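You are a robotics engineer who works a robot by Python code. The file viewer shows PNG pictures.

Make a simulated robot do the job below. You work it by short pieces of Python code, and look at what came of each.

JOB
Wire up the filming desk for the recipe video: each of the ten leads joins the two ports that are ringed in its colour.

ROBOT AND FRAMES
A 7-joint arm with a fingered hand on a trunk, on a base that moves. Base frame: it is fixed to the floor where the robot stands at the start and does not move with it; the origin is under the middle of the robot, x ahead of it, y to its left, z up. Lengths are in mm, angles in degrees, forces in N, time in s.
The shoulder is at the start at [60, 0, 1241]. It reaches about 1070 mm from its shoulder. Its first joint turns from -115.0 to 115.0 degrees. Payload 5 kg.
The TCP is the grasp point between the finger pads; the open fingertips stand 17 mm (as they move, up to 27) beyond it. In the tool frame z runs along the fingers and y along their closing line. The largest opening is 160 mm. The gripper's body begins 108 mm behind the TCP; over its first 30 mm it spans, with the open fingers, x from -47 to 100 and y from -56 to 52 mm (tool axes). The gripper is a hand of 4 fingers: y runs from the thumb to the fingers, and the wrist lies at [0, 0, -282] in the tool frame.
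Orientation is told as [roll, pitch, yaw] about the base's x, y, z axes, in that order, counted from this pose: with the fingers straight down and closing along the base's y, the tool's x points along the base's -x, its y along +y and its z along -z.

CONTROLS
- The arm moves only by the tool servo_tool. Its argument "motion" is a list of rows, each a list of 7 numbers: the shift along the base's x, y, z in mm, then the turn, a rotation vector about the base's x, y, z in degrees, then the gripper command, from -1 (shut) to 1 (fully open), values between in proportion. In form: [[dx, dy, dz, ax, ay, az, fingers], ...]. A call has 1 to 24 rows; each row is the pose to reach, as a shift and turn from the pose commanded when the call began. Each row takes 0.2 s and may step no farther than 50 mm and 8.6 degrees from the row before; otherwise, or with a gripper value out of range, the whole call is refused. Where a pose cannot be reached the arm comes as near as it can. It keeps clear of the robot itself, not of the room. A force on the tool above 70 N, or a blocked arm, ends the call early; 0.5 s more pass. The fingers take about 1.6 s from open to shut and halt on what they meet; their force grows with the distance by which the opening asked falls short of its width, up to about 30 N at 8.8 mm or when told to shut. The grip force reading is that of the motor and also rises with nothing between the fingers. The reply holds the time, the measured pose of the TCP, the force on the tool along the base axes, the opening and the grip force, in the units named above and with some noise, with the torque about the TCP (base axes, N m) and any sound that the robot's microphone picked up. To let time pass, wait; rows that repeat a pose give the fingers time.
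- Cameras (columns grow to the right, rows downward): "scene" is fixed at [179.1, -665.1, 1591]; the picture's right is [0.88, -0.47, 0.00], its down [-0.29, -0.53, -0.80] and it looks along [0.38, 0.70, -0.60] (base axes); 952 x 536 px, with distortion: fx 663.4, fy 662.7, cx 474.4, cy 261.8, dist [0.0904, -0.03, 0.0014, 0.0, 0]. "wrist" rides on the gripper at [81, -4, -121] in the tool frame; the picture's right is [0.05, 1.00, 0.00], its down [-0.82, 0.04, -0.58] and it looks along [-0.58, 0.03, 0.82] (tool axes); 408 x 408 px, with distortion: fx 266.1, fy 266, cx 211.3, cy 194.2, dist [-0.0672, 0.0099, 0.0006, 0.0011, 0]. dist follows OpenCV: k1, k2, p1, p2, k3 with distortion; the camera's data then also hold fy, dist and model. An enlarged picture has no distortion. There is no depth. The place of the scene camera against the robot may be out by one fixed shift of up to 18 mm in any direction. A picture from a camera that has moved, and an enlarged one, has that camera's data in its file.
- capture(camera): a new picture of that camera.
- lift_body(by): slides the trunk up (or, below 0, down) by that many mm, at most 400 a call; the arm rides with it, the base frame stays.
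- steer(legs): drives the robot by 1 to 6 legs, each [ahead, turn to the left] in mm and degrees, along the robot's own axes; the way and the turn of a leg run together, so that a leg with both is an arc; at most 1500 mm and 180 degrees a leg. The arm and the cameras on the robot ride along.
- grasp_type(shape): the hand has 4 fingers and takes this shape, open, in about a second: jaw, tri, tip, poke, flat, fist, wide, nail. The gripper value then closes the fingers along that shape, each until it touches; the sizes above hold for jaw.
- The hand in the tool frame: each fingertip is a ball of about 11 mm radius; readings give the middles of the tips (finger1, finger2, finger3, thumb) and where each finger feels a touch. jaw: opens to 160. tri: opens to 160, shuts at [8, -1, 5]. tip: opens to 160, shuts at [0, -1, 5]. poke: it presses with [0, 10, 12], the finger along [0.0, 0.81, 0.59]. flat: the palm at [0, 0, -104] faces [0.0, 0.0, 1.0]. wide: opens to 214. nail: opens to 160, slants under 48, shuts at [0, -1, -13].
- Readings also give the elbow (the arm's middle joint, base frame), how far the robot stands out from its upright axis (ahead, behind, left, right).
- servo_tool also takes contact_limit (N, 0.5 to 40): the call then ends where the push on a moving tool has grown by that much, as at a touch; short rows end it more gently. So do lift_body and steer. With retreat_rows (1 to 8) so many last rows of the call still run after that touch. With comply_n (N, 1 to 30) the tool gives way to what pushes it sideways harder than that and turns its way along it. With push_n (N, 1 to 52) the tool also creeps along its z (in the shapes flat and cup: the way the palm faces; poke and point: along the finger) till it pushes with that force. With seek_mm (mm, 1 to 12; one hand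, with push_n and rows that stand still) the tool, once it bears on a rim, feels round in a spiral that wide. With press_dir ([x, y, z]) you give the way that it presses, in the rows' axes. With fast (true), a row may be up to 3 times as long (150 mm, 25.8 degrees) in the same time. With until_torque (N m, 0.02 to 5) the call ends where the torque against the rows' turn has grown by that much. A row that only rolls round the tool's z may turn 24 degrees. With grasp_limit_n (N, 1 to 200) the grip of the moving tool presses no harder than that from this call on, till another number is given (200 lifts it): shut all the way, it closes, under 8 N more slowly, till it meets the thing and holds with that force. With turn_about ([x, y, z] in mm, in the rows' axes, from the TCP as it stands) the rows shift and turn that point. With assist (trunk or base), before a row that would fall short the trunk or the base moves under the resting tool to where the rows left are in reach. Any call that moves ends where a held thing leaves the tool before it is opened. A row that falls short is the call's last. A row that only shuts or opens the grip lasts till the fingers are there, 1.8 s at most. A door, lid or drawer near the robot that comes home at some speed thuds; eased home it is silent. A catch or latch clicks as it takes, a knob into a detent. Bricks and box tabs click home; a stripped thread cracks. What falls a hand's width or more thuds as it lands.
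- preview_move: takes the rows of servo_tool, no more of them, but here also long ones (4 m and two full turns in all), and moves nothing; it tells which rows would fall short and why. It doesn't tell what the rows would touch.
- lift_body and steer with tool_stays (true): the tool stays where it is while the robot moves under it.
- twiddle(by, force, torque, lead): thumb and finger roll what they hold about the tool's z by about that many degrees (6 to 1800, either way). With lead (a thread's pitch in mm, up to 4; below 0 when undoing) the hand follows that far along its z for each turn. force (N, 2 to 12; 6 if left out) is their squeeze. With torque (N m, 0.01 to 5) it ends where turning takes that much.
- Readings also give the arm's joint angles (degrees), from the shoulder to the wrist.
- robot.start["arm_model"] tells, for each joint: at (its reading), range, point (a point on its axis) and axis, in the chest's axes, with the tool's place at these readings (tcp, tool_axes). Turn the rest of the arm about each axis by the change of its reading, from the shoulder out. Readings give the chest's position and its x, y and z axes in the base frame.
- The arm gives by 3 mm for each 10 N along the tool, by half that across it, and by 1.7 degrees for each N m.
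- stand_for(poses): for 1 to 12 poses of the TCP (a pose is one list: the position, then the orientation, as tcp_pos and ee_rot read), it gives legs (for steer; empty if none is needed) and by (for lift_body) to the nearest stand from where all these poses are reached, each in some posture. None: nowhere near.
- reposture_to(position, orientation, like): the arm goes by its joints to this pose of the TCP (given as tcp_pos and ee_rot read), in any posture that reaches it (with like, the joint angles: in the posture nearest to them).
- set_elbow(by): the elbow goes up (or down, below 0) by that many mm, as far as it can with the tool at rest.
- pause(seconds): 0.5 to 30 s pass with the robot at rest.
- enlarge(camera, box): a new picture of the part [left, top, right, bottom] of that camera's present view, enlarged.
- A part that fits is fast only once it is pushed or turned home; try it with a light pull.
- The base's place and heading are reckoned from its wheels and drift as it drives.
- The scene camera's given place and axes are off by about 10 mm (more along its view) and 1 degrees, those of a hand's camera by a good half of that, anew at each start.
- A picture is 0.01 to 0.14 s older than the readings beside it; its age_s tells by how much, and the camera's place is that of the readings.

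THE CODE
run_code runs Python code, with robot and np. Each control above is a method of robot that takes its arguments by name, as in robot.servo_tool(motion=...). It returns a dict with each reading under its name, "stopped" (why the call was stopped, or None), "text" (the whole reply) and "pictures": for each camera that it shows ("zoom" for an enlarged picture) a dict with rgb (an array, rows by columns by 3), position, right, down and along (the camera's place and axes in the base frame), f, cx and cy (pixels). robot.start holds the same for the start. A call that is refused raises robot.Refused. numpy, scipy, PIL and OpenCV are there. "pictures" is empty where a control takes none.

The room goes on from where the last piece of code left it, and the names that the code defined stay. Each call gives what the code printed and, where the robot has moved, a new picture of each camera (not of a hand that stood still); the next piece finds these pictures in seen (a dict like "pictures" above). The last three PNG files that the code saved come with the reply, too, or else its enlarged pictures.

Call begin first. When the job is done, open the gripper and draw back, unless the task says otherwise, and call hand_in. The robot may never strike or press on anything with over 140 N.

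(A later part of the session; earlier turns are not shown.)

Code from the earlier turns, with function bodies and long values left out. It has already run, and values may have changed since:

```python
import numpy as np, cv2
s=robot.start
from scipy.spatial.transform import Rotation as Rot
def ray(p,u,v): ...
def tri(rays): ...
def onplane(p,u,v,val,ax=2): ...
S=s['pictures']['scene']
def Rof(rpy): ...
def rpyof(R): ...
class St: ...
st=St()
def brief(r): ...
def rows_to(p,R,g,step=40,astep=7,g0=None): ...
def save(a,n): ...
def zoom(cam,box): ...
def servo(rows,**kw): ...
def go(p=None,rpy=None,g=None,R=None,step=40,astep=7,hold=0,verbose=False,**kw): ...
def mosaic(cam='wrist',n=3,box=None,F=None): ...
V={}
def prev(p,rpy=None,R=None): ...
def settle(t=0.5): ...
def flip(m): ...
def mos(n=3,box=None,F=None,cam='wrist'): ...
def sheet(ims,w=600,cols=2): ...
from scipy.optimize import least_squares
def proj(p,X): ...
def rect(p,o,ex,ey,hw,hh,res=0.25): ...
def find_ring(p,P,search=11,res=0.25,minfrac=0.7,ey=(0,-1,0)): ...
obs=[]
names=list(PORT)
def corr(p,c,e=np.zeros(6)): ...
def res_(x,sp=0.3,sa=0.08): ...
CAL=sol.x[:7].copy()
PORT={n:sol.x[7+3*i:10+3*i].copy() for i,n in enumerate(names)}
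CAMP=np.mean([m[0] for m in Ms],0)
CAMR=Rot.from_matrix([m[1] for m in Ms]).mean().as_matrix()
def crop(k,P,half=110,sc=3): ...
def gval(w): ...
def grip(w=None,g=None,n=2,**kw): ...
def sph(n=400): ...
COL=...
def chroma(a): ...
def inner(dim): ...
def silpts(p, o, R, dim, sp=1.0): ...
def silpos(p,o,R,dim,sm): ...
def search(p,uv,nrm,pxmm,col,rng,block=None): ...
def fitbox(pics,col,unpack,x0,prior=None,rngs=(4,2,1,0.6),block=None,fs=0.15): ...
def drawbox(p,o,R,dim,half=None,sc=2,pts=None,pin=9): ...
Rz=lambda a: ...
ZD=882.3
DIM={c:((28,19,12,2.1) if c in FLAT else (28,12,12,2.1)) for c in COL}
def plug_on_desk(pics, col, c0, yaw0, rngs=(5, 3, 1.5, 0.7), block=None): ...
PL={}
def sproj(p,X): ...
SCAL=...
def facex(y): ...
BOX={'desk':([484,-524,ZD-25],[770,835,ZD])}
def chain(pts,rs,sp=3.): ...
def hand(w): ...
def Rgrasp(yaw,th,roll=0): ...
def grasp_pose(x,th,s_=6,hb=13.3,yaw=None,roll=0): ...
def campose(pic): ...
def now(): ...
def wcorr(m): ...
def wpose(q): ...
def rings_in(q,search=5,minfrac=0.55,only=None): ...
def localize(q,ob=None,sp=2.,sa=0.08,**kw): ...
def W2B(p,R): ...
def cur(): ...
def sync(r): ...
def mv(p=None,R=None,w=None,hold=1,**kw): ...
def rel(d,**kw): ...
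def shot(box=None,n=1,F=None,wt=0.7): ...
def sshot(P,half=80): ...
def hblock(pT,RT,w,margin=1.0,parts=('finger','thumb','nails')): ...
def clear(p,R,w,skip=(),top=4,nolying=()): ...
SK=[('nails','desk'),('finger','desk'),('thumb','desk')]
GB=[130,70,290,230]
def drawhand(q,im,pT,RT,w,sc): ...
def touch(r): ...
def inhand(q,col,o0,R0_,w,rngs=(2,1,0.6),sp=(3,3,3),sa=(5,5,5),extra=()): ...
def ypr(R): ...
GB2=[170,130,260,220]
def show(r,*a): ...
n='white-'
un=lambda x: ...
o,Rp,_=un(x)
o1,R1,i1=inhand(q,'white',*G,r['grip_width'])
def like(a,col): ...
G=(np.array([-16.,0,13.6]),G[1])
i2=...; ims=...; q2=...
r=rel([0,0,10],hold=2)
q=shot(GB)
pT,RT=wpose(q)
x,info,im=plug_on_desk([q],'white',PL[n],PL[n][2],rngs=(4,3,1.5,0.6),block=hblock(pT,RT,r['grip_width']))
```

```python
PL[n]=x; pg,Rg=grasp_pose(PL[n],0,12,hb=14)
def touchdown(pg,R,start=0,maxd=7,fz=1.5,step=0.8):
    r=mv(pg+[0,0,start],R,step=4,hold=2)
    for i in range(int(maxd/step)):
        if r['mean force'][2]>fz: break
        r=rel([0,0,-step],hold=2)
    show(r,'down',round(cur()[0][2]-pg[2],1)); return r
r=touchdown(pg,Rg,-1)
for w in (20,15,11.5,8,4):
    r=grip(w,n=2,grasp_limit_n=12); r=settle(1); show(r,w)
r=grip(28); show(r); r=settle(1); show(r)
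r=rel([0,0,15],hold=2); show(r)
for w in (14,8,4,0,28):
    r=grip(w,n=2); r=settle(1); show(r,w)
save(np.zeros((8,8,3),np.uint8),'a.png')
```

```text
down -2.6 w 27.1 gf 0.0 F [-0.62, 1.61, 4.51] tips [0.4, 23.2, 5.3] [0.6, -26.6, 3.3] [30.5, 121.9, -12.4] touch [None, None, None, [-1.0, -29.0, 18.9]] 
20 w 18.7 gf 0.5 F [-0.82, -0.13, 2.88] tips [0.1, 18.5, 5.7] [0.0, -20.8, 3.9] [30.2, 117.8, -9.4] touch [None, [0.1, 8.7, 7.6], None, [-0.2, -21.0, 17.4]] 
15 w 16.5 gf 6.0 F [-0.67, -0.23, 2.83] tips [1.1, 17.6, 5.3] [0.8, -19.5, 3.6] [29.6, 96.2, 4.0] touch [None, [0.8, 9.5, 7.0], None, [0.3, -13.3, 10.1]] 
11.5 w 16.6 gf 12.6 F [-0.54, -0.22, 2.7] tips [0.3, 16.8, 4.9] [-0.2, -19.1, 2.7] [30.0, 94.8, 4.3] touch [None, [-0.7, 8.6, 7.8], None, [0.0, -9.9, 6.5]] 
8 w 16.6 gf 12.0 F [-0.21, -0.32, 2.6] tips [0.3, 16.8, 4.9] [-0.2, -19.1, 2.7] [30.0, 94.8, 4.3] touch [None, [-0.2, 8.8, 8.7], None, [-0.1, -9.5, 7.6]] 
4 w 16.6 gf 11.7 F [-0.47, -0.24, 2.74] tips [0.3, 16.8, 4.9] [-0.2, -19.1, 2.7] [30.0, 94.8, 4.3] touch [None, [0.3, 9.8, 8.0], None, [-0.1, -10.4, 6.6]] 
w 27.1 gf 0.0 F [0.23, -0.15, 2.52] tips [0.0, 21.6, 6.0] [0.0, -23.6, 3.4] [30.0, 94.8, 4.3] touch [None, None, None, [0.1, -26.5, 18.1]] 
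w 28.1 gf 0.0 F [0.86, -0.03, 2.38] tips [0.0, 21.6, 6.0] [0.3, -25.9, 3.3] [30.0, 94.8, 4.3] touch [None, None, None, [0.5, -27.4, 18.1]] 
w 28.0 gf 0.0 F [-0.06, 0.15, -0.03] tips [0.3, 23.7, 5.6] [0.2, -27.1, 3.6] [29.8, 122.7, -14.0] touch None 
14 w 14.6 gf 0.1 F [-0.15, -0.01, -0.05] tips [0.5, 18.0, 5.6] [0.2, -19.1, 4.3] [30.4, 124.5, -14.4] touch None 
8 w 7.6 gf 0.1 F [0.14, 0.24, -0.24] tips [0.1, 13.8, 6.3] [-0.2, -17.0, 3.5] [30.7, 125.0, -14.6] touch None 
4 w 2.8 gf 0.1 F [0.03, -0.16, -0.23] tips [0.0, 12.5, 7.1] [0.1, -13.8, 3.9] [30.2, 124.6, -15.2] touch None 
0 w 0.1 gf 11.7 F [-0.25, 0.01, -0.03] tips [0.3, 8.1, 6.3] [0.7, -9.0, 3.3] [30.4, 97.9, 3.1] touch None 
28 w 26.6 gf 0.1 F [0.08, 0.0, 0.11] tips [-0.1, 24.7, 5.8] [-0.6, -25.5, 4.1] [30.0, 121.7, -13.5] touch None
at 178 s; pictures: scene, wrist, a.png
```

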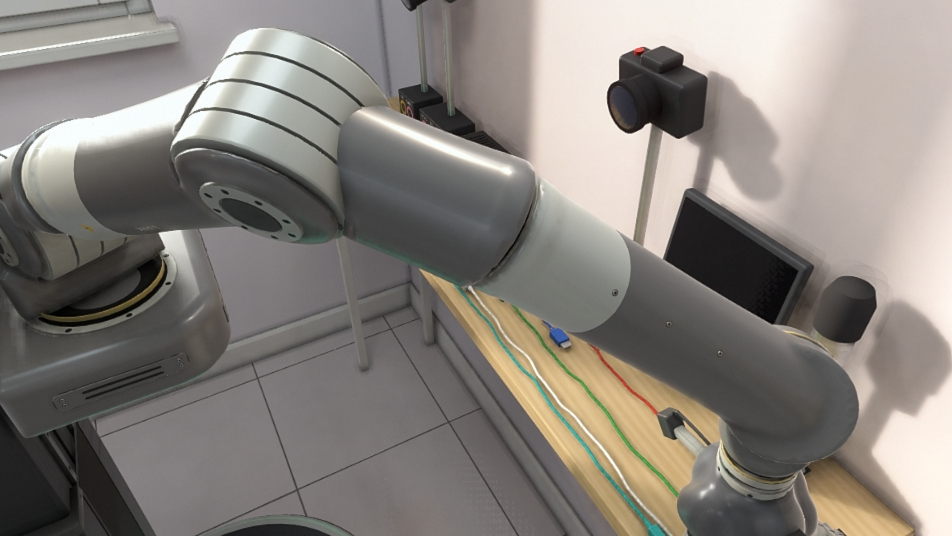

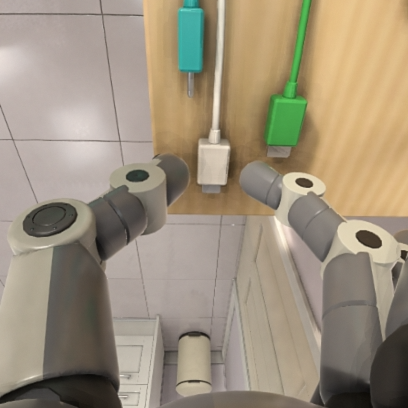

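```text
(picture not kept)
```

```python
r=grip(0,n=2,grasp_limit_n=200); r=settle(2); show(r,'nolimit')
r=grip(28); r=settle(1); show(r)
q=shot(GB); pT,RT=wpose(q)
x,info,im=plug_on_desk([q],'white',PL[n],PL[n][2],rngs=(4,3,1.5,0.6),block=hblock(pT,RT,r['grip_width'])); print(x,info['inl'],info['tot']); PL[n]=x
pg,Rg=grasp_pose(PL[n],0,12,hb=14); r=touchdown(pg,Rg,-1)
r=grip(15,n=2); show(r); r=settle(2); show(r)
r=rel([0,0,6],step=3,hold=2); show(r)
r=settle(3); show(r)
r=rel([0,0,-5],step=3,hold=2); show(r)
r=grip(28); r=rel([0,0,15],hold=2); show(r)
save(np.zeros((8,8,3),np.uint8),'a.png')
```

```text
nolimit w 0.0 gf 29.7 F [-0.09, 0.08, 0.23] tips [0.0, 9.0, 6.2] [0.3, -7.2, 2.8] [30.6, 94.2, 3.8] touch None 
w 27.6 gf 0.1 F [-0.01, 0.01, 0.19] tips [0.5, 23.5, 6.8] [-0.1, -27.0, 3.8] [30.0, 125.0, -14.7] touch None 
[ 530.47 -478.29  -90.06] 59 77
down -1.8 w 27.9 gf 0.0 F [-0.1, -0.39, 1.88] tips [0.5, 23.5, 6.8] [-0.1, -27.0, 3.8] [30.0, 125.0, -14.7] touch [None, None, None, [-0.7, -29.7, 19.4]] 
w 17.1 gf 9.1 F [-0.2, -0.03, 1.39] tips [0.2, 15.3, 5.2] [0.8, -19.8, 3.0] [30.4, 109.1, -4.2] touch [None, [-0.2, 8.5, 8.4], None, [-0.1, -10.6, 6.6]] 
w 15.8 gf 3.8 F [-0.08, -0.15, 1.2] tips [0.0, 16.5, 6.2] [0.4, -20.8, 4.4] [30.0, 103.9, 0.0] touch [None, [1.4, 7.4, 8.0], None, [-0.3, -8.9, 6.5]] 
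w 15.8 gf 3.2 F [0.09, 0.13, -0.17] tips [0.0, 16.5, 6.2] [0.4, -20.8, 4.4] [30.1, 111.1, -4.4] touch [None, [-0.3, 9.6, 9.5], None, [0.2, -10.2, 6.9]] 
w 15.8 gf 2.8 F [-0.06, 0.04, -0.11] tips [0.0, 16.5, 6.2] [0.4, -20.8, 4.4] [30.1, 109.9, -3.9] touch [None, [0.4, 9.2, 9.3], None, [0.4, -9.5, 7.8]] 
w 15.8 gf 2.9 F [-0.07, 0.48, 0.66] tips [0.0, 16.5, 6.2] [0.4, -20.8, 4.4] [30.1, 110.5, -4.8] touch [None, [0.1, 8.9, 9.3], None, [-0.6, -10.6, 8.2]] 
w 27.3 gf 0.2 F [-0.25, 0.17, 0.74] tips [-0.3, 24.2, 6.0] [0.6, -25.7, 4.0] [30.1, 124.9, -14.8] touch None
at 196 s; pictures: scene, wrist, a.png
```

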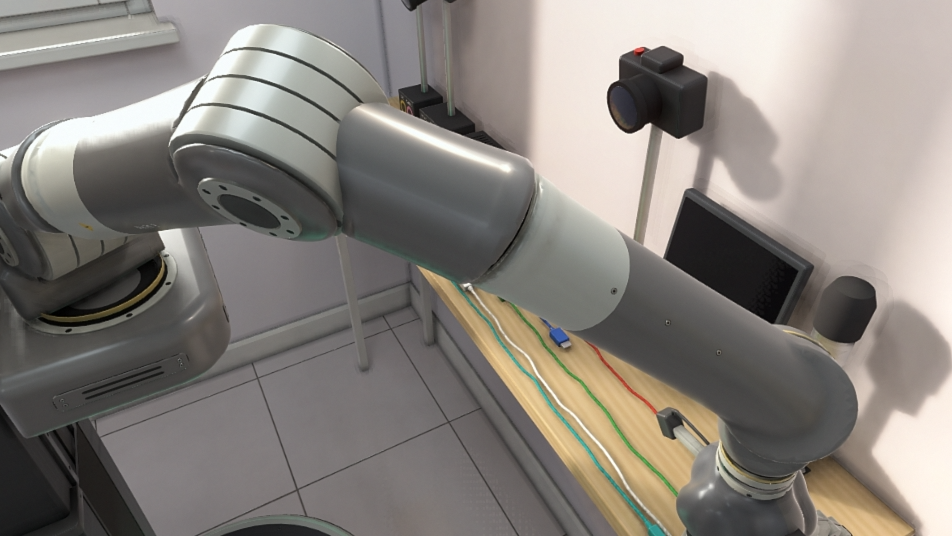

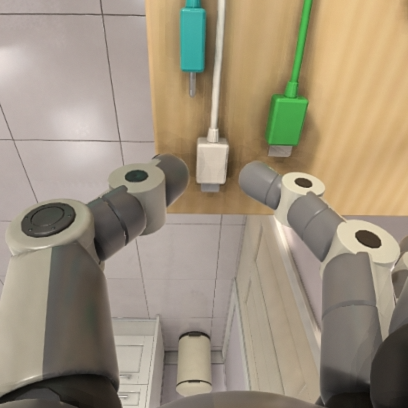

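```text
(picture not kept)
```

```python
r=rel([0,0,100],w=120); V2={}
cal=[([590,-380,1000],[0,0,-45]),([600,-330,960],[0,-45,0]),([600,-235,990],[0,-10,0]),([610,-150,960],[15,-45,0]),([600,-60,980],[0,-30,35]),([610,80,950],[0,-50,0]),([600,150,1000],[0,10,0]),([610,200,960],[25,-35,0]),([600,250,970],[-20,-30,-10]),([610,370,950],[0,-48,0]),([590,400,1000],[0,0,30]),([610,540,960],[0,-45,0]),([570,560,990],[0,-15,20])]
for i,(p,o) in enumerate(cal):
    c=clear(p,Rof(o),120,top=1); t=prev(p,o)['text'].split('\n')[0]
    if c[0][0]<12 or 'every row' not in t: print('skip',i,c,t); continue
    r=mv(np.array(p,float),Rof(o),hold=2); m=mos(2,[70,0,350,260]); V2['d%d'%i]=m; print(i,c,r['joint angles'])
save(sheet([m['rgb'] for m in V2.values()],260,5),'a.png')
```

```text
skip 0 [(-9.6, 'idleF', 'mon')] every row is in reach
1 [(56.8, 'nails', 'red-')] [63.3, 43.7, 22.5, 115.8, -61.5, -22.8, -64.3]
2 [(66.0, 'idleF', 'mon')] [7.5, 37.0, -23.2, 103.1, -137.9, -43.2, 51.8]
3 [(43.4, 'nails', 'M')] [49.8, 40.2, 19.5, 125.1, -60.3, -32.9, -53.0]
4 [(32.7, 'nails', 'B')] [28.8, 30.7, 11.7, 122.0, -110.8, -23.6, -17.2]
5 [(44.3, 'idleR', 'yellow-')] [-10.1, 38.2, 3.3, 136.9, 29.2, -53.1, -80.2]
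6 [(52.9, 'body', 'wall')] [-34.2, 44.2, -28.6, 90.2, 4.5, 72.8, -113.1]
7 [(34.8, 'nails', 'desk')] [27.5, 45.8, 43.0, 127.1, 12.3, -20.8, -103.8]
skip 8 [(7.4, 'idleF', 'P')] every row is in reach
9 [(34.1, 'idleR', 'blue+')] [-22.1, 51.1, 30.3, 110.1, 81.0, -61.8, -114.7]
10 [(37.0, 'body', 'headA')] [-3.2, 104.5, 115.7, 75.3, 124.2, -142.4, -172.8]
11 [(45.7, 'idleR', 'purple+')] [-18.1, 111.6, 105.4, 79.9, 62.9, -123.3, -142.4]
err [-0.8  2.7 -1.9] 0.2
t 223.7 tcp [569.2, 562.7, 988.1] rot [-0.1, -15.0, 20.2] F [-0.5, -0.5, -0.2] M [-0.02, -0.01, -0.01] w 116.2 gf 0.1 stop None
12 [(65.0, 'body', 'headA')] [-21.6, 105.8, 119.0, 66.9, 93.9, -125.8, -169.5]
at 224 s; pictures: scene, wrist, a.png
```

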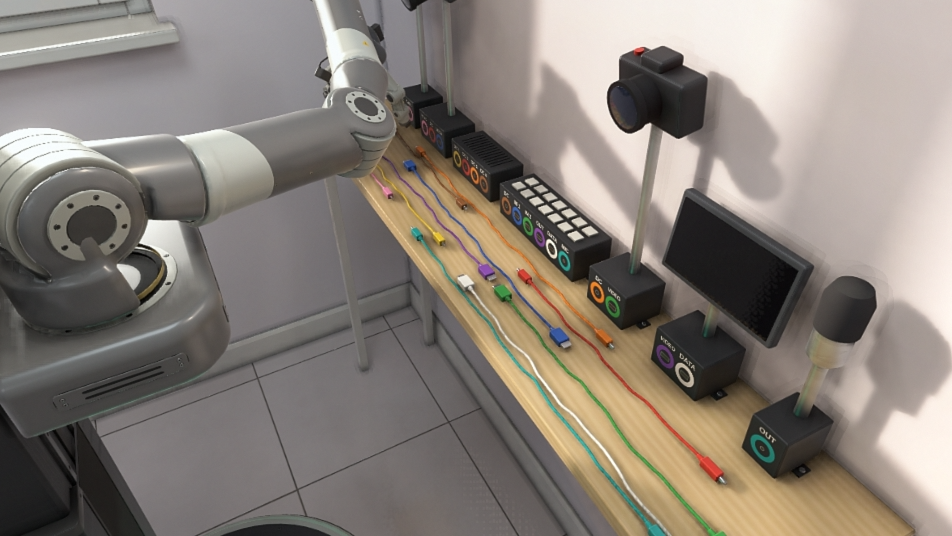

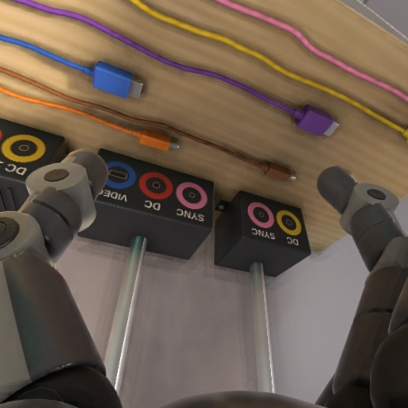

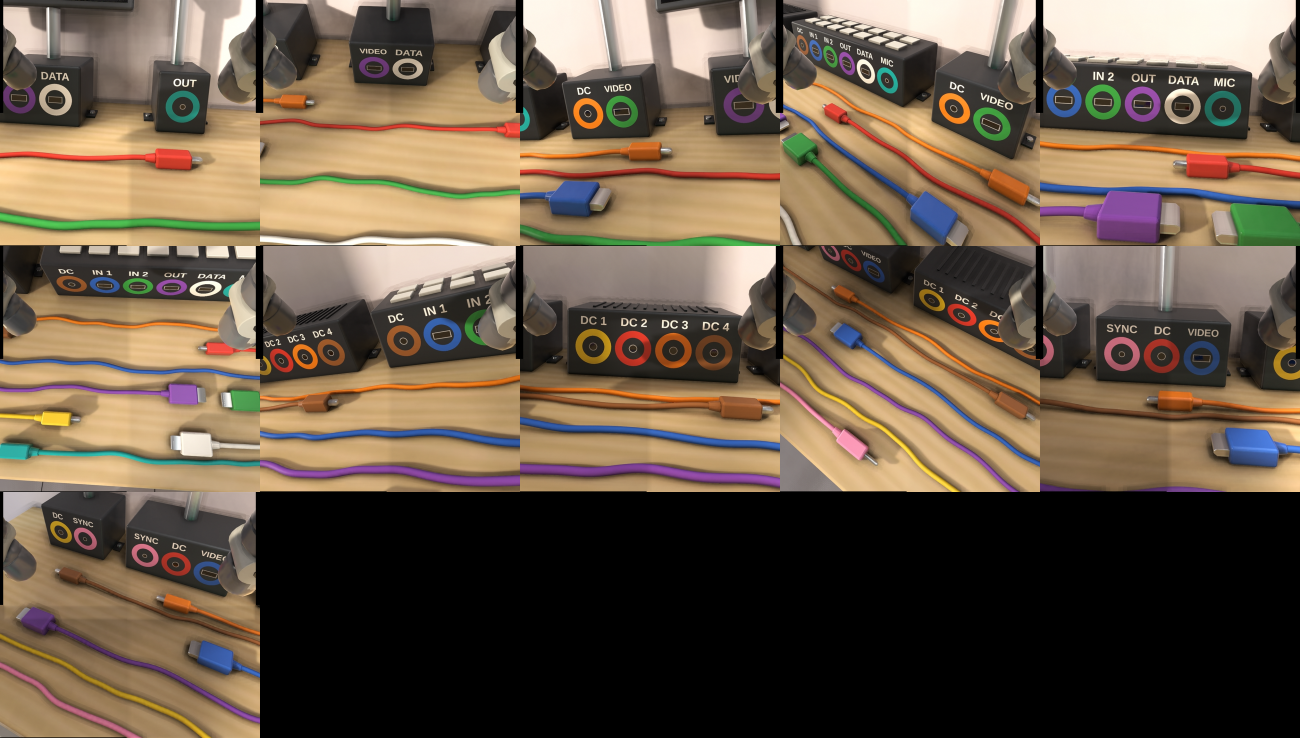

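```python
AM=s['arm_model']; JAT=np.array(AM['at']); JP=np.array(AM['point']); JA=np.array(AM['axis']); JA/=np.linalg.norm(JA,axis=1,keepdims=True); JR=np.array(AM['range'])
def fk(qj,chest=None,full=False):
    R=np.eye(3); t=np.zeros(3); pts=[]; axs=[]
    for i in range(7):
        pts.append(R@JP[i]+t); axs.append(R@JA[i])
        Ri=Rot.from_rotvec(JA[i]*np.radians(qj[i]-JAT[i])).as_matrix(); t=t+R@(JP[i]-Ri@JP[i]); R=R@Ri
    c=np.array(st.last['chest position']) if chest is None else np.array(chest); A=np.array(st.last['chest axes']).T
    p=c+A@(R@np.array(AM['tcp'])+t); Rt=A@R@np.array(AM['tool_axes']).T
    return (p,Rt,c+np.array(pts)@A.T,np.array(axs)@A.T) if full else (p,Rt)
r=st.last; p_,R_,pts,_=fk(r['joint angles'],full=True); print(p_,r['tcp_pos'],rpyof(R_),r['elbow'],pts[3],pts[5])
obs=[o for o in obs if o[0] in V]
VA=dict(V); VA.update(V2)
for k,p in V2.items():
    q=corr(p,CAL)
    for nme,o in rings_in(q,search=6,minfrac=0.7): obs.append((k,nme,o))
views=list(VA); print(len(obs))
def camof(k,c,e):
    p=VA[k]; q0=corr(p,CAL); pT,RT=wpose(q0)
    RT=Rot.from_rotvec(e[3:],degrees=True).as_matrix()@RT; pT=(0.25*pT+0.25*p['tcp']+0.5*p['cp'])+e[:3]
    A=RT@Rot.from_rotvec(c[3:6],degrees=True).as_matrix()@CAMR
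    return dict(position=pT+RT@(CAMP+c[:3]),right=A[:,0],down=A[:,1],along=A[:,2],f=p['f'],cx=p['cx'],cy=p['cy'])
def res2(x):
    c=x[:6]; P=x[6:66].reshape(20,3); E=x[66:].reshape(-1,6); Q={k:camof(k,c,E[i]) for i,k in enumerate(views)}
    return np.concatenate([(proj(Q[k],P[names.index(n_)])-o['uv'])/0.15 for k,n_,o in obs]+[(E[:,:3]/0.5).ravel(),(E[:,3:]/0.1).ravel()])
x0=np.concatenate([np.zeros(6),np.array([PORT[n_] for n_ in names]).ravel(),np.zeros(6*len(views))])
sol2=least_squares(res2,x0,loss='soft_l1')
print('c',sol2.x[:6],'rms',np.std(sol2.fun[:2*len(obs)])*0.15)
for i,n_ in enumerate(names): print(n_,sol2.x[6+3*i:9+3*i],sol2.x[6+3*i:9+3*i]-PORT[n_])
for i,k in enumerate(views): print(k,sol2.x[66+6*i:72+6*i])
```

```text
[568.36 562.86 989.38] [569.2, 562.7, 988.1] [ -0.12 -15.02  20.25] [396.9, 169.3, 1153.5] [ 398.02  172.35 1151.91] [ 499.59  538.13 1261.44]
166
c [ 0.56 -0.25  2.56 -0.02  0.03  0.03] rms 0.017628526692264803
L_yellow [674.37 703.3  909.99] [-0.12 -0.92 -2.16]
L_pink [674.81 665.38 909.87] [-0.06 -0.79 -2.28]
A_pink [675.63 582.4  909.75] [-0.05 -0.66 -2.42]
A_red [675.98 544.4  909.72] [-0.08 -0.59 -2.45]
A_blue [676.34 506.41 909.67] [-0.08 -0.57 -2.5 ]
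P_yellow [677.16 421.38 909.58] [-0.11 -0.55 -2.6 ]
P_red [677.51 383.41 909.55] [-0.14 -0.52 -2.62]
P_orange [677.87 345.36 909.52] [-0.18 -0.49 -2.64]
P_brown [678.23 307.43 909.48] [-0.24 -0.45 -2.64]
S_brown [679.02 219.44 909.45] [-0.3  -0.37 -2.72]
S_blue [679.35 181.3  909.44] [-0.34 -0.33 -2.74]
S_green [679.68 143.34 909.43] [-0.37 -0.29 -2.78]
S_purple [680.02 105.3  909.4 ] [-0.39 -0.25 -2.81]
S_white [680.36  67.29 909.38] [-0.43 -0.2  -2.84]
S_teal [680.7   29.31 909.36] [-0.47 -0.19 -2.87]
B_orange [681.45 -61.63 909.35] [-0.49 -0.12 -2.99]
B_green [681.75 -99.59 909.36] [-0.5  -0.09 -3.05]
M_purple [ 682.72 -216.33  909.35] [-0.54 -0.15 -3.19]
M_white [ 683.05 -254.28  909.33] [-0.58 -0.13 -3.19]
X_teal [ 684.36 -385.03  909.08] [-0.54  0.13 -3.32]
s560 [-0.41 -0.16 -0.46 -0.02  0.11 -0.01]
s300 [ 0.21 -0.84  1.02  0.06 -0.11  0.05]
s80 [-0.94 -1.97 -0.09  0.11  0.07  0.03]
s-150 [-0.83 -0.06 -0.14 -0.06  0.07 -0.  ]
s-380 [-0.06  0.02  0.3   0.04 -0.03  0.01]
c1 [-0.12  0.02  0.4  -0.01 -0.02 -0.01]
c2 [ 0.03  0.31 -0.18  0.04  0.01  0.04]
c3 [-0.13  0.25 -0.01  0.07  0.01 -0.06]
c7 [ 0.49  0.47 -0.26  0.06 -0.01 -0.07]
c6 [-0.01  0.21  0.11 -0.01 -0.01 -0.02]
c4 [-0.43 -0.21  0.06  0.    0.02  0.05]
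c5 [ 0.1  -0.44  0.13 -0.03 -0.02 -0.06]
c8 [-0.16  0.47  0.05  0.04  0.01 -0.06]
d1 [ 0.52  0.48 -0.77  0.02  0.01  0.01]
d2 [ 0.16  0.08  0.07  0.02 -0.01 -0.01]
d3 [-0.26 -0.4   0.38 -0.03 -0.01 -0.01]
d4 [ 0.26 -0.45  0.33 -0.01 -0.03 -0.04]
d5 [ 0.36  1.21 -0.73 -0.01  0.01  0.01]
d6 [-0.06  0.39  0.49 -0.02 -0.02  0.06]
d7 [ 0.04 -0.69 -0.3  -0.04  0.01 -0.06]
d9 [ 0.02  0.06 -0.69 -0.02  0.02  0.  ]
d10 [ 0.74 -0.09 -0.1  -0.06 -0.02 -0.01]
d11 [ 0.39 -0.28  0.33 -0.02 -0.02 -0.01]
d12 [-0.25  0.65 -0.06 -0.05  0.02  0.15]
at 224 s; pictures: none, as the robot has not moved
```

```python
c=sol2.x[:6]; CAMRn=Rot.from_rotvec(c[3:6],degrees=True).as_matrix()@CAMR; Fl=np.diag([-1.,-1,1])
Rc=Rot.from_rotvec(CAL[3:6],degrees=True).as_matrix(); Anom=CAMR@Fl@Rc.T
CAL[:3]=CAL[:3]+Anom.T@c[:3]; CAL[3:6]=Rot.from_matrix(Anom.T@CAMRn@Fl).as_rotvec(degrees=True); CAMP=CAMP+c[:3]; CAMR=CAMRn
PORT={n_:sol2.x[6+3*i:9+3*i].copy() for i,n_ in enumerate(names)}
ZD=879.5; dzz=-2.8
def facex(y): return 681.0-0.0092*y
for k,(lo,hi) in BOX.items():
    lo[2]+=dzz; hi[2]+=dzz
AL=0.53
VC={k:dict(VA[k],**camof(k,sol2.x[:6],sol2.x[66+6*i:72+6*i])) if False else None for i,k in enumerate(views)}
SCAL[:3]+=np.array([S['right'],S['down'],S['along']])@np.array([-0.35,-0.3,dzz]); SC=corr(S,SCAL)
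for k in PL: PL[k]=PL[k]+np.array([-0.35,-0.3,0])
q=wcorr(V2['d12']); print(localize(q)[1:], wpose(q)[0]-V2['d12']['cp'])
QN=np.array([10,25,25,105,-35,55,-45.])
def ik(p,R,chest,q0,wn=0.02):
    def f(qj):
        pp,RR=fk(qj,chest)
        return np.concatenate([(pp-p)/5,Rot.from_matrix(RR@R.T).as_rotvec(degrees=True)/0.5,wn*(qj-q0)*[0,.3,1,0,.3,.2,0],[0.2*max(0,30-qj[5])]])
    so=least_squares(f,np.clip(q0,JR[:,0]+5,JR[:,1]-5),bounds=(JR[:,0]+3,JR[:,1]-3)); return so.x,np.abs(so.fun[:6]).max()
for zc in (1240,1000,920,850):
    print('chest',zc)
    for p,R in [([660,-254,915],Rgrasp(0,42,8)),([660,0,915],Rgrasp(0,42,8)),([660,200,915],Rgrasp(0,42,8)),([660,420,915],Rgrasp(0,42,15)),([560,100,1000],Rgrasp(0,42,8)),([520,80,900],Rgrasp(90,0)),([520,80,910],Rgrasp(90,42,8)),([520,-410,910],Rgrasp(-90,42,8))]:
        qj,e=ik(np.array(p,float),R,[0,0,zc],QN); print('  ',p,qj.round(0),round(e,2))
print(prev([420,280,1220],[0,-10,0])['text'])
```

```text
(array([-0.06,  0.17,  0.2 , -0.08, -0.  ,  0.1 ]), ['L_yellow', 'L_pink', 'A_pink', 'A_red', 'A_blue']) [-0.57  1.58 -0.77]
chest 1240
   [660, -254, 915] [  87.   83.   68.  109. -113.   30.  -62.] 0.01
   [660, 0, 915] [ 31.  46.  27. 123.   7. -28. -97.] 2.21
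   [660, 200, 915] [-37.  45. -17. 118.   7. -26. -50.] 2.04
   [660, 420, 915] [-65.  58. -31.  99.   4. -11. -25.] 1.08
   [560, 100, 1000] [-11.  21.   1. 142.   8. -29. -68.] 2.52
   [520, 80, 900] [  11.   41.   24.  116.  -40.   37. -154.] 0.0
   [520, 80, 910] [  45.   59.   40.  110. -161.  -45.   -6.] 1.81
   [520, -410, 910] [  46.   50.   21.  114. -125.   54.   57.] 0.0
chest 1000
   [660, -254, 915] [  60.   24.   29.  109.   38.   30. -167.] 0.0
   [660, 0, 915] [ 73.  39.  83. 125. -97.  30. -23.] 0.02
   [660, 200, 915] [ 29.  24.  58. 120. -96.  29.   4.] 0.02
   [660, 420, 915] [-23.  29.  23. 101. -83.  30.  11.] 0.0
   [560, 100, 1000] [  37.  -15.   42.  134.   36.   21. -118.] 0.31
   [520, 80, 900] [  43.   25.   64.  110.  -45.   74. -169.] 0.02
   [520, 80, 910] [  69.   72.   93.  108.  -55.   82. -169.] 0.02
   [520, -410, 910] [ 48.  20.  23. 114. -85.  49.  19.] 0.0
chest 920
   [660, -254, 915] [  59.   17.   28.  104.   29.   40. -159.] 0.0
   [660, 0, 915] [  -2.    4.   -8.  120.   33.   22. -129.] 0.22
   [660, 200, 915] [ 35.  15.  64. 115. -66.  29. -24.] 0.03
   [660, 420, 915] [-23.  23.  23.  96. -65.  35. -10.] 0.0
   [560, 100, 1000] [ -9. -15.   2. 125.  -6.  31. -84.] 0.53
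   [520, 80, 900] [  54.   33.   85.  104.  -60.   93. -169.] 0.03
   [520, 80, 910] [  69.   68.  100.  103.  -53.   90. -169.] 0.02
   [520, -410, 910] [ 49.  13.  24. 109. -73.  53.   2.] 0.0
chest 850
   [660, -254, 915] [  58.   14.   27.   98.   22.   50. -153.] 0.0
   [660, 0, 915] [  30.   -1.   25.  113.   17.   32. -118.] 0.0
   [660, 200, 915] [  3.   4.  25. 109. -28.  31. -57.] 0.0
   [660, 420, 915] [-22.  20.  24.  90. -55.  42. -24.] 0.0
   [560, 100, 1000] [-11. -15.   0. 115. -11.  44. -86.] 2.52
   [520, 80, 900] [  52.   50.  105.   97.  -89.  122. -169.] 0.53
   [520, 80, 910] [  68.   65.  106.   97.  -54.   98. -169.] 0.03
   [520, -410, 910] [ 50.   9.  24. 103. -66.  59. -11.] 0.0
every row is in reach
fingertips at the last pose, as now bent (base frame): [[388.0, 405.0, 1230.0], [421.0, 350.0, 1213.0], [447.0, 405.0, 1240.0], [421.0, 208.0, 1216.0]]
at 224 s; pictures: scene, wrist
```

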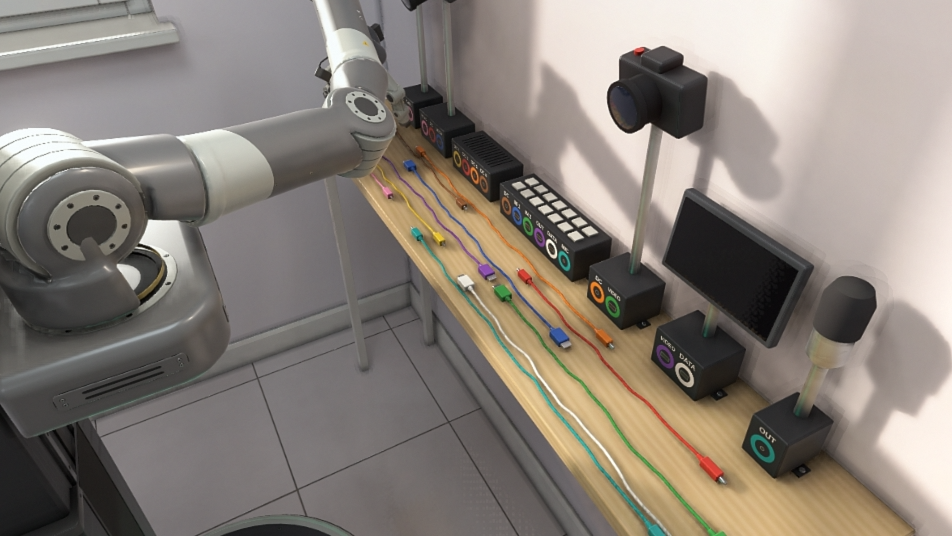

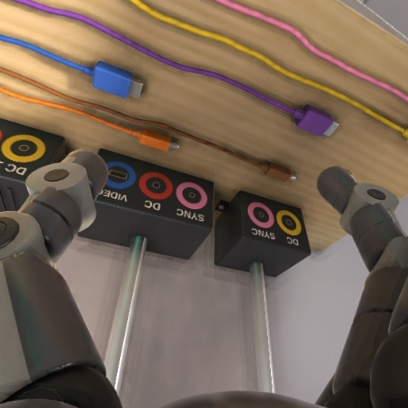

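```python
r=mv([500,480,1100],Rof([0,-15,10]),w=40); print(r['joint angles'],r['elbow'])
r=mv([410,280,1200],Rof([0,-5,0])); print(r['joint angles'],r['elbow'])
qj,e=ik(st.p,st.R,r['chest position'],np.array([-10,15,33,110,-30,70,-60.])); print(qj,e)
def resync(r):
    st.last=r; st.p=np.array(r['tcp_pos']); st.R=Rof(r['ee_rot']); st.var=0.6
try:
    r=robot.reposture_to(position=[410,280,1200],orientation=[0,-5,0],like=[float(a) for a in qj]); resync(r); print(r['text'])
except robot.Refused as ex: print('refused',ex)
```

```text
[-8.6, 92.4, 109.7, 89.9, 124.7, -138.6, -134.7] [439.8, 93.9, 1239.8]
[21.6, 72.1, 113.5, 114.1, 158.6, -130.3, -125.0] [410.2, -97.7, 1378.6]
[ -8.86   3.95  33.08 114.18 -25.47  69.26 -64.13] 0.0003170297923134058
clock: 238.9
tcp_pos: [408.4, 279.8, 1201.2]
ee_rot: [-0.3, -5.0, -0.1]
wrist_force: [0.7, -1.4, 0.7]
moment: [0.02, 0.02, -0.01]
grip_width: 41.6
finger_force: 0.1
shape: tip
fingertips: [[30.1, 124.9, -14.8], [0.1, 30.7, 5.7], [-30.4, 124.8, -15.3], [1.0, -33.3, 4.7]]
joint angles: [-5.6, 4.3, 36.8, 114.1, -26.3, 69.4, -63.3]
elbow: [117.1, 28.7, 1630.8]
trunk travel left (down, up): [-853.0, 137.0]
robot x, y, heading: [0.5, -2.0, 0.0]
stands out: [450.0, 302.0, 420.0, 345.0]
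chest position: [-0.1, 0.3, 1244.0]
chest axes: [[1.0, 0.0, 0.0001], [0.0, 1.0, -0.0001], [-0.0001, 0.0001, 1.0]]
at 239 s; pictures: scene, wrist
```

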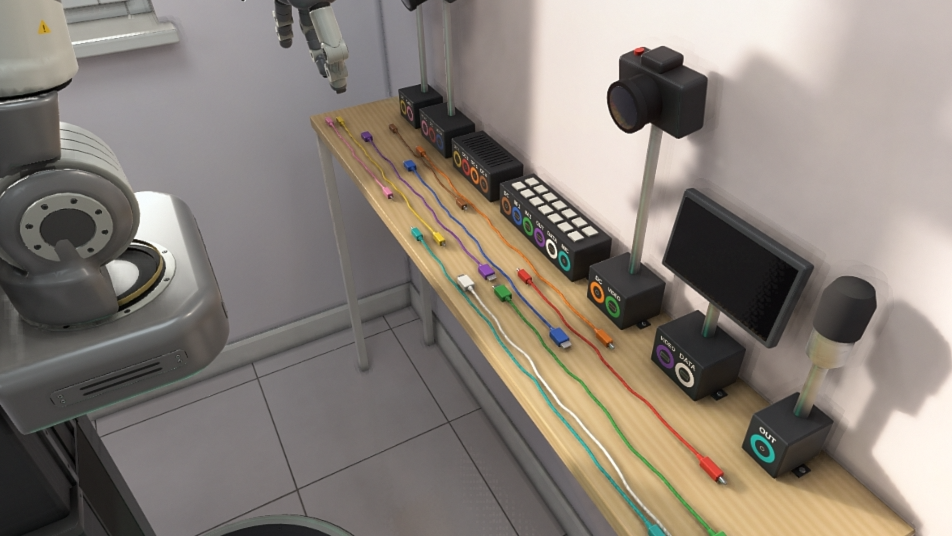

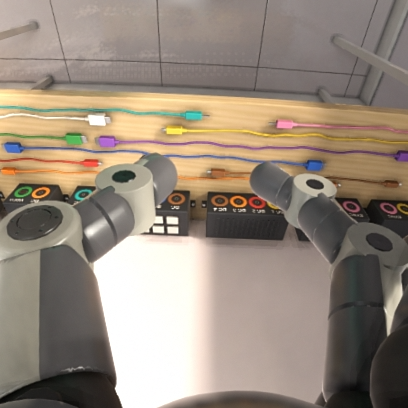

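```python
r=mv([560,200,1020],Rof([0,0,0])); print(r['joint angles'])
r=robot.lift_body(by=-345,tool_stays=True); resync(r); print(r['tcp_pos'],r['joint angles'],r['chest position'],r['stopped'])
def travel(p,R,n=None,guard=True,step=35,**kw):
    p0,R0_=cur(); p=np.array(p,float); rv=Rot.from_matrix(R@R0_.T).as_rotvec(degrees=True)
    n=n or max(1,int(np.ceil(max(np.linalg.norm(p-p0)/200,np.linalg.norm(rv)/35))))
    for i in range(1,n+1):
        r=mv(p0+(p-p0)*i/n,Rot.from_rotvec(rv*i/n,degrees=True).as_matrix()@R0_,hold=1 if i==n else 0,step=step,**kw); j=r['joint angles']
        if r['stopped']: raise RuntimeError('stopped '+str(r['stopped']))
        if np.linalg.norm(np.array(r['tcp_pos'])-st.p)>8: raise RuntimeError('short '+str(j))
        if guard and (j[5]<8 or abs(j[2])>100): raise RuntimeError('posture '+str(j))
    return r
for p,R in [([620,200,980],Rgrasp(0,42,8)),([620,0,980],Rgrasp(0,42,8)),([620,-254,980],Rgrasp(0,42,8)),([540,-410,980],Rgrasp(-45,42,8)),([520,-410,980],Rgrasp(-90,42,8)),([520,-440,980],Rgrasp(-90,0))]:
    r=travel(p,R); print(p,r['joint angles'],r['elbow'],r['chest position'][2])
```

```text
[-3.5, 33.1, 23.0, 104.5, -30.9, 53.1, -69.0]
[559.1, 200.4, 1019.7] [-2.0, 17.2, 26.5, 74.0, -42.7, 109.9, -98.0] [-0.3, -0.1, 899.3] None
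[620, 200, 980] [2.9, -2.6, 26.0, 113.0, -24.0, 32.3, -59.7] [80.0, 14.9, 1289.2] 899.4
[620, 0, 980] [3.6, -6.9, -2.0, 118.0, 15.0, 33.7, -116.8] [52.9, -1.6, 1289.2] 899.4
[620, -254, 980] [17.2, 8.0, -22.9, 102.0, 32.1, 59.0, -165.9] [136.2, -41.6, 1278.6] 899.4
[540, -410, 980] [14.9, 3.2, -30.0, 107.2, 10.5, 33.2, -107.2] [110.2, -34.3, 1284.5] 899.4
[520, -410, 980] [-2.5, 9.3, -33.3, 101.3, -52.2, 54.9, -19.3] [158.4, -17.4, 1274.6] 899.4
[520, -440, 980] [30.9, 33.5, -25.3, 55.9, -21.0, 112.0, -88.0] [259.3, -140.2, 1201.4] 899.4
at 261 s; pictures: scene, wrist
```

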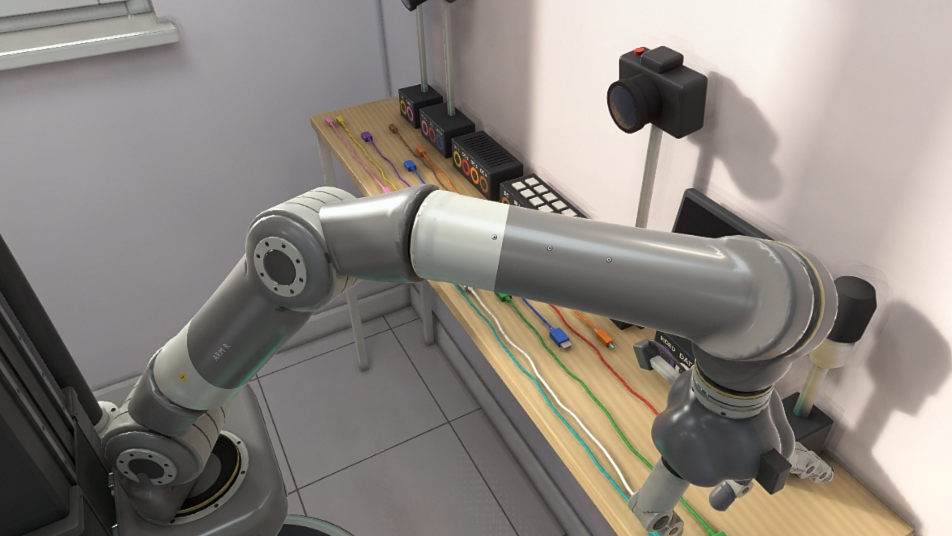

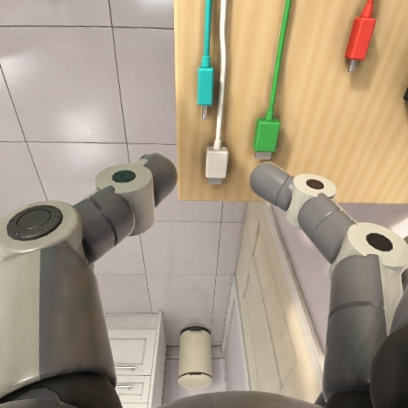

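```python
_hand0=hand
def hand(w,slack=False):
    M=_hand0(w); M['body']=np.vstack([M['body'],[[-50,0,-155,25]]])
    M['nails']=np.array([[x,w/2+10.5,17.3,1.6] for x in(-5,5)]+[[x,-w/2-16,17.4,1.6] for x in (-6.4,6.4)])
    if slack or st.slack:
        for nm,x in (('idleF',-30),('idleR',30)): M[nm+'s']=np.array(chain([(x,97,3.5),(x,88,-25),(x,70,-66),(x,38,-117)],[10,12,14,14])+[[x+a,105,13,1.6] for a in(-4,4)])
    return M
st.slack=False
def pbox(q_or_P,half=32):
    # wrist-picture box round a world point, for the present pose
    p,R=cur(); A=R@CAMR; d=A.T@(np.array(q_or_P)-(p+R@CAMP)); u=211.3-266*d[0]/d[2]; v=194.2-266*d[1]/d[2]; h=max(34,266*half/d[2])
    u=np.clip(u,h,408-h); v=np.clip(v,h,408-h); return [u-h,v-h,u+h,v+h]
def look_plug(n,z0=0,rngs=(3,1.5,0.6),half=32):
    x0=PL[n]; q=shot(pbox([x0[0],x0[1],ZD+6+z0],half)); pT,RT=wpose(q); col=n[:-1]
    un=lambda x:(np.array([x[0],x[1],ZD+6+z0])+Rz(x[2])@np.array([14,0,0]),Rz(x[2]),DIM[col])
    x,info=fitbox([q],col,un,x0,rngs=rngs,block=hblock(pT,RT,st.last['grip_width']))
    print('look',n,x,'d',x-x0,info['inl'],info['tot']); info['im']=drawbox(q,*un(x),sc=300,pts=info['D'][0][2]); info['q']=q
    return x,info
def plugframe(x,z0=0): return np.array([x[0],x[1],ZD+6+z0])+Rz(x[2])@np.array([14,0,0]),Rz(x[2])
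def held():
    p,R=cur(); return p+R@st.G[0],R@st.G[1]
def tool_for(o,Rp):
    R=Rp@st.G[1].T; return o-R@st.G[0],R
def look_held(rngs=(2,1,0.6),upd=True,half=26,scene=False,**kw):
    o,Rp=held(); q=shot(pbox(o+Rp@[-12,0,0],half)); ex=[sshot(o,40)] if scene else []
    o1,R1,info=inhand(q,st.col,*st.G,st.last['grip_width'],rngs=rngs,extra=ex,**kw)
    print('held d',info['x'],info['inl'],info['tot'])
    if upd: st.G=(o1,R1)
    return info
def pick(n,s_=6,rev=False,gap=8,force=7,lift=25,dyaw=0):
    col=n[:-1]; W_=DIM[col][1]; ims=[]
    def gp():
        x=PL[n]; return grasp_pose(x,0,s_,hb=14.1,yaw=x[2]+dyaw+(180 if rev else 0),roll=-2.3)
    pg,Rg=gp(); print(clear(pg,Rg,W_+gap,SK,nolying=[n],top=2))
    r=mv(pg+[0,0,18],Rg,w=W_+gap)
    x,info=look_plug(n); ims.append(info['im'])
    if info['inl']<0.45*info['tot']: save(sheet(ims,300,4),'a.png'); raise RuntimeError('poor fit')
    PL[n]=x; pg,Rg=gp()
    r=touchdown(pg,Rg,2.4,maxd=5,fz=1.2); dz=cur()[0][2]-pg[2]
    if dz>1.3: q=shot(GB); save(q['rgb'],'a.png'); raise RuntimeError('early touch')
    r=grip(g=-1,n=2,grasp_limit_n=force); r=settle(0.6); show(r,'shut')
    p,R=cur(); o,Rp=plugframe(PL[n]); st.G=(R.T@(o-p),R.T@Rp); st.col=col; st.n=n
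    r=rel([0,0,lift],step=5,hold=2); show(r,'lifted')
    if r['stopped']: raise RuntimeError('lost')
    info=look_held(rngs=(3,2,1,0.6)); ims+=info['im']; del PL[n]
    return ims
x,i=look_plug('teal-'); PL['teal-']=x
ims=pick('white-',6)
o,Rp=plugframe(PL['teal-'],12)
r=travel(*tool_for(o+[0,0,8],Rp)); show(r); ims+=look_held()['im']
q=shot([110,40,310,240]); save(sheet(ims+[q['rgb']],330,4),'a.png')
```

```text
look teal- [ 515.53 -410.32  -89.51] d [-0.37 -0.38  0.  ] 53 67
[(-0.8, 'finger', 'green-'), (4.8, 'nails', 'green-')]
look white- [ 529.5  -476.51  -89.81] d [-0.62  2.08  0.25] 57 75
down -1.1 w 27.6 gf 0.0 F [-0.23, 0.02, 2.33] tips [-0.4, 24.2, 6.0] [0.3, -25.7, 4.4] [30.1, 121.9, -11.3] touch [None, [0.7, 31.6, 11.8], None, [-0.8, -28.8, 19.6]] 
shut w 14.5 gf 7.2 F [-1.42, -0.16, 2.92] tips [-0.3, 17.7, 6.0] [0.1, -21.2, 4.0] [30.0, 113.1, -5.1] touch [None, [0.4, 7.8, 6.0], None, [0.0, -15.2, 11.7]] 
lifted w 14.4 gf 7.1 F [-0.2, 0.32, 0.04] tips [-0.3, 17.7, 6.0] [0.1, -21.2, 4.0] [30.5, 95.3, 4.1] touch [None, [0.4, 7.4, 6.2], None, [-0.3, -11.2, 7.4]] 
held d [-0.25 -1.15 -0.78  5.91 -0.19  2.74] 26 74
w 14.4 gf 7.6 F [0.1, -0.5, 0.8] tips [-0.3, 17.7, 6.0] [0.1, -21.2, 4.0] [30.5, 95.3, 4.1] touch [None, [0.8, 7.3, 5.6], None, [-0.1, -10.4, 7.5]] 
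held d [-0.12  0.44  0.13 -0.36 -0.49 -1.1 ] 27 74
at 271 s; pictures: scene, wrist, a.png
```

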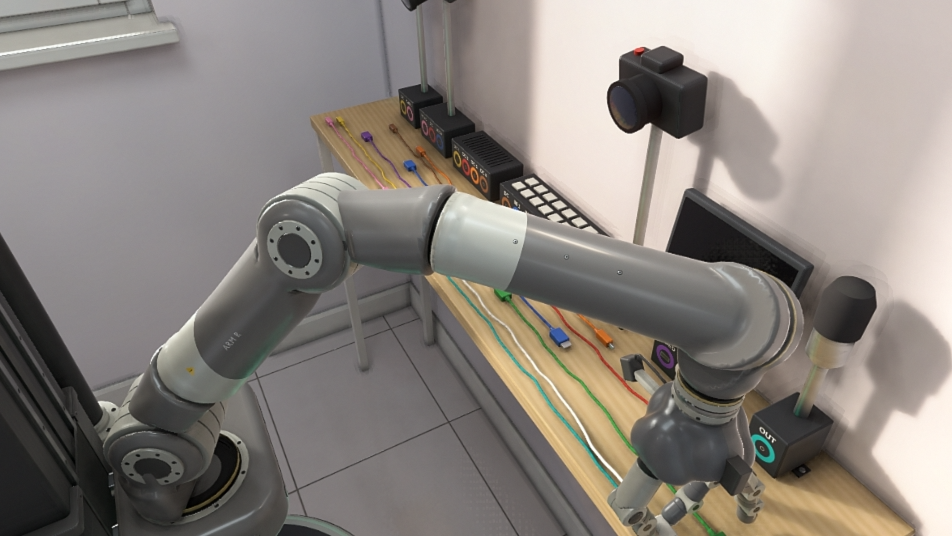

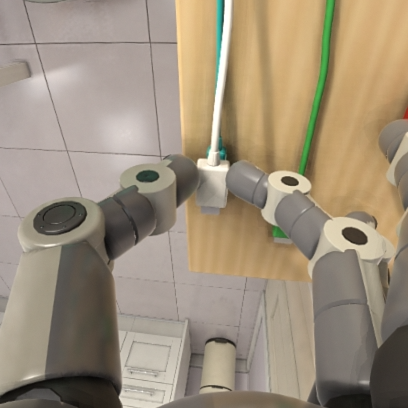

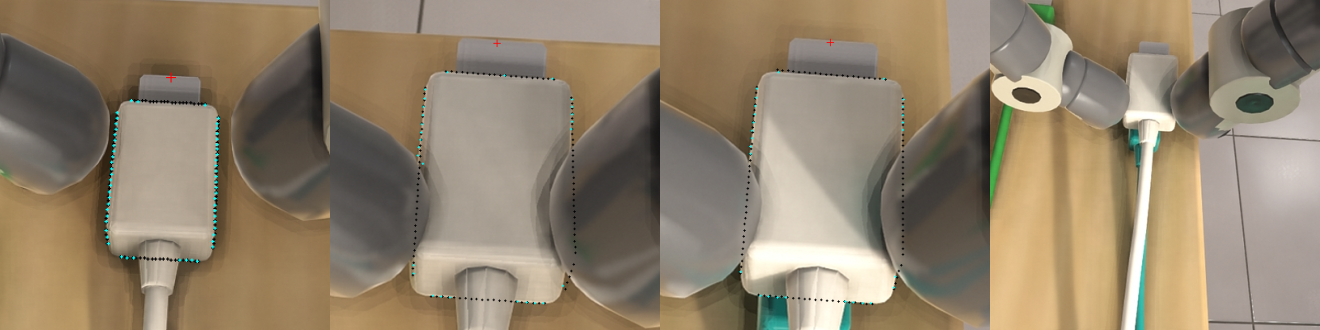

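```python
f0=settle(0.6)['mean force'][2]; pt,Rt=tool_for(o,Rp)
r=mv(pt+[0,0,2],Rt,step=3,hold=3)
for i in range(7):
    print(round(cur()[0][2]-pt[2],1),r['mean force'])
    if r['mean force'][2]-f0>0.9: break
    r=rel([0,0,-0.7],hold=3)
ims=look_held()['im']
r=grip(24); st.w=24; r=settle(0.6); show(r)
PL['white-']=PL['teal-'].copy(); x,info=look_plug('white-',12,rngs=(4,2,1,0.6)); ims.append(info['im'])
q=shot([110,40,310,240]); save(sheet(ims+[q['rgb']],400,3),'a.png')
z=sshot([520,-200,ZD],300); save(z['rgb'],'b.png')
```

```text
1.9 [0.09, 0.33, -0.23]
1.3 [-0.3, 0.02, -0.21]
0.6 [-0.12, 0.14, 0.58]
-0.1 [-0.19, 0.24, 2.1]
held d [-0.09  0.2   0.51 -0.1  -0.8  -0.52] 29 75
w 22.9 gf 0.1 F [-0.26, -0.19, -0.16] tips [-0.5, 21.8, 5.9] [-0.4, -25.4, 3.9] [30.4, 123.7, -14.0] touch None 
look white- [ 515.39 -410.88  -91.04] d [-0.13 -0.55 -1.52] 53 74
at 278 s; pictures: scene, wrist, a.png, b.png
```

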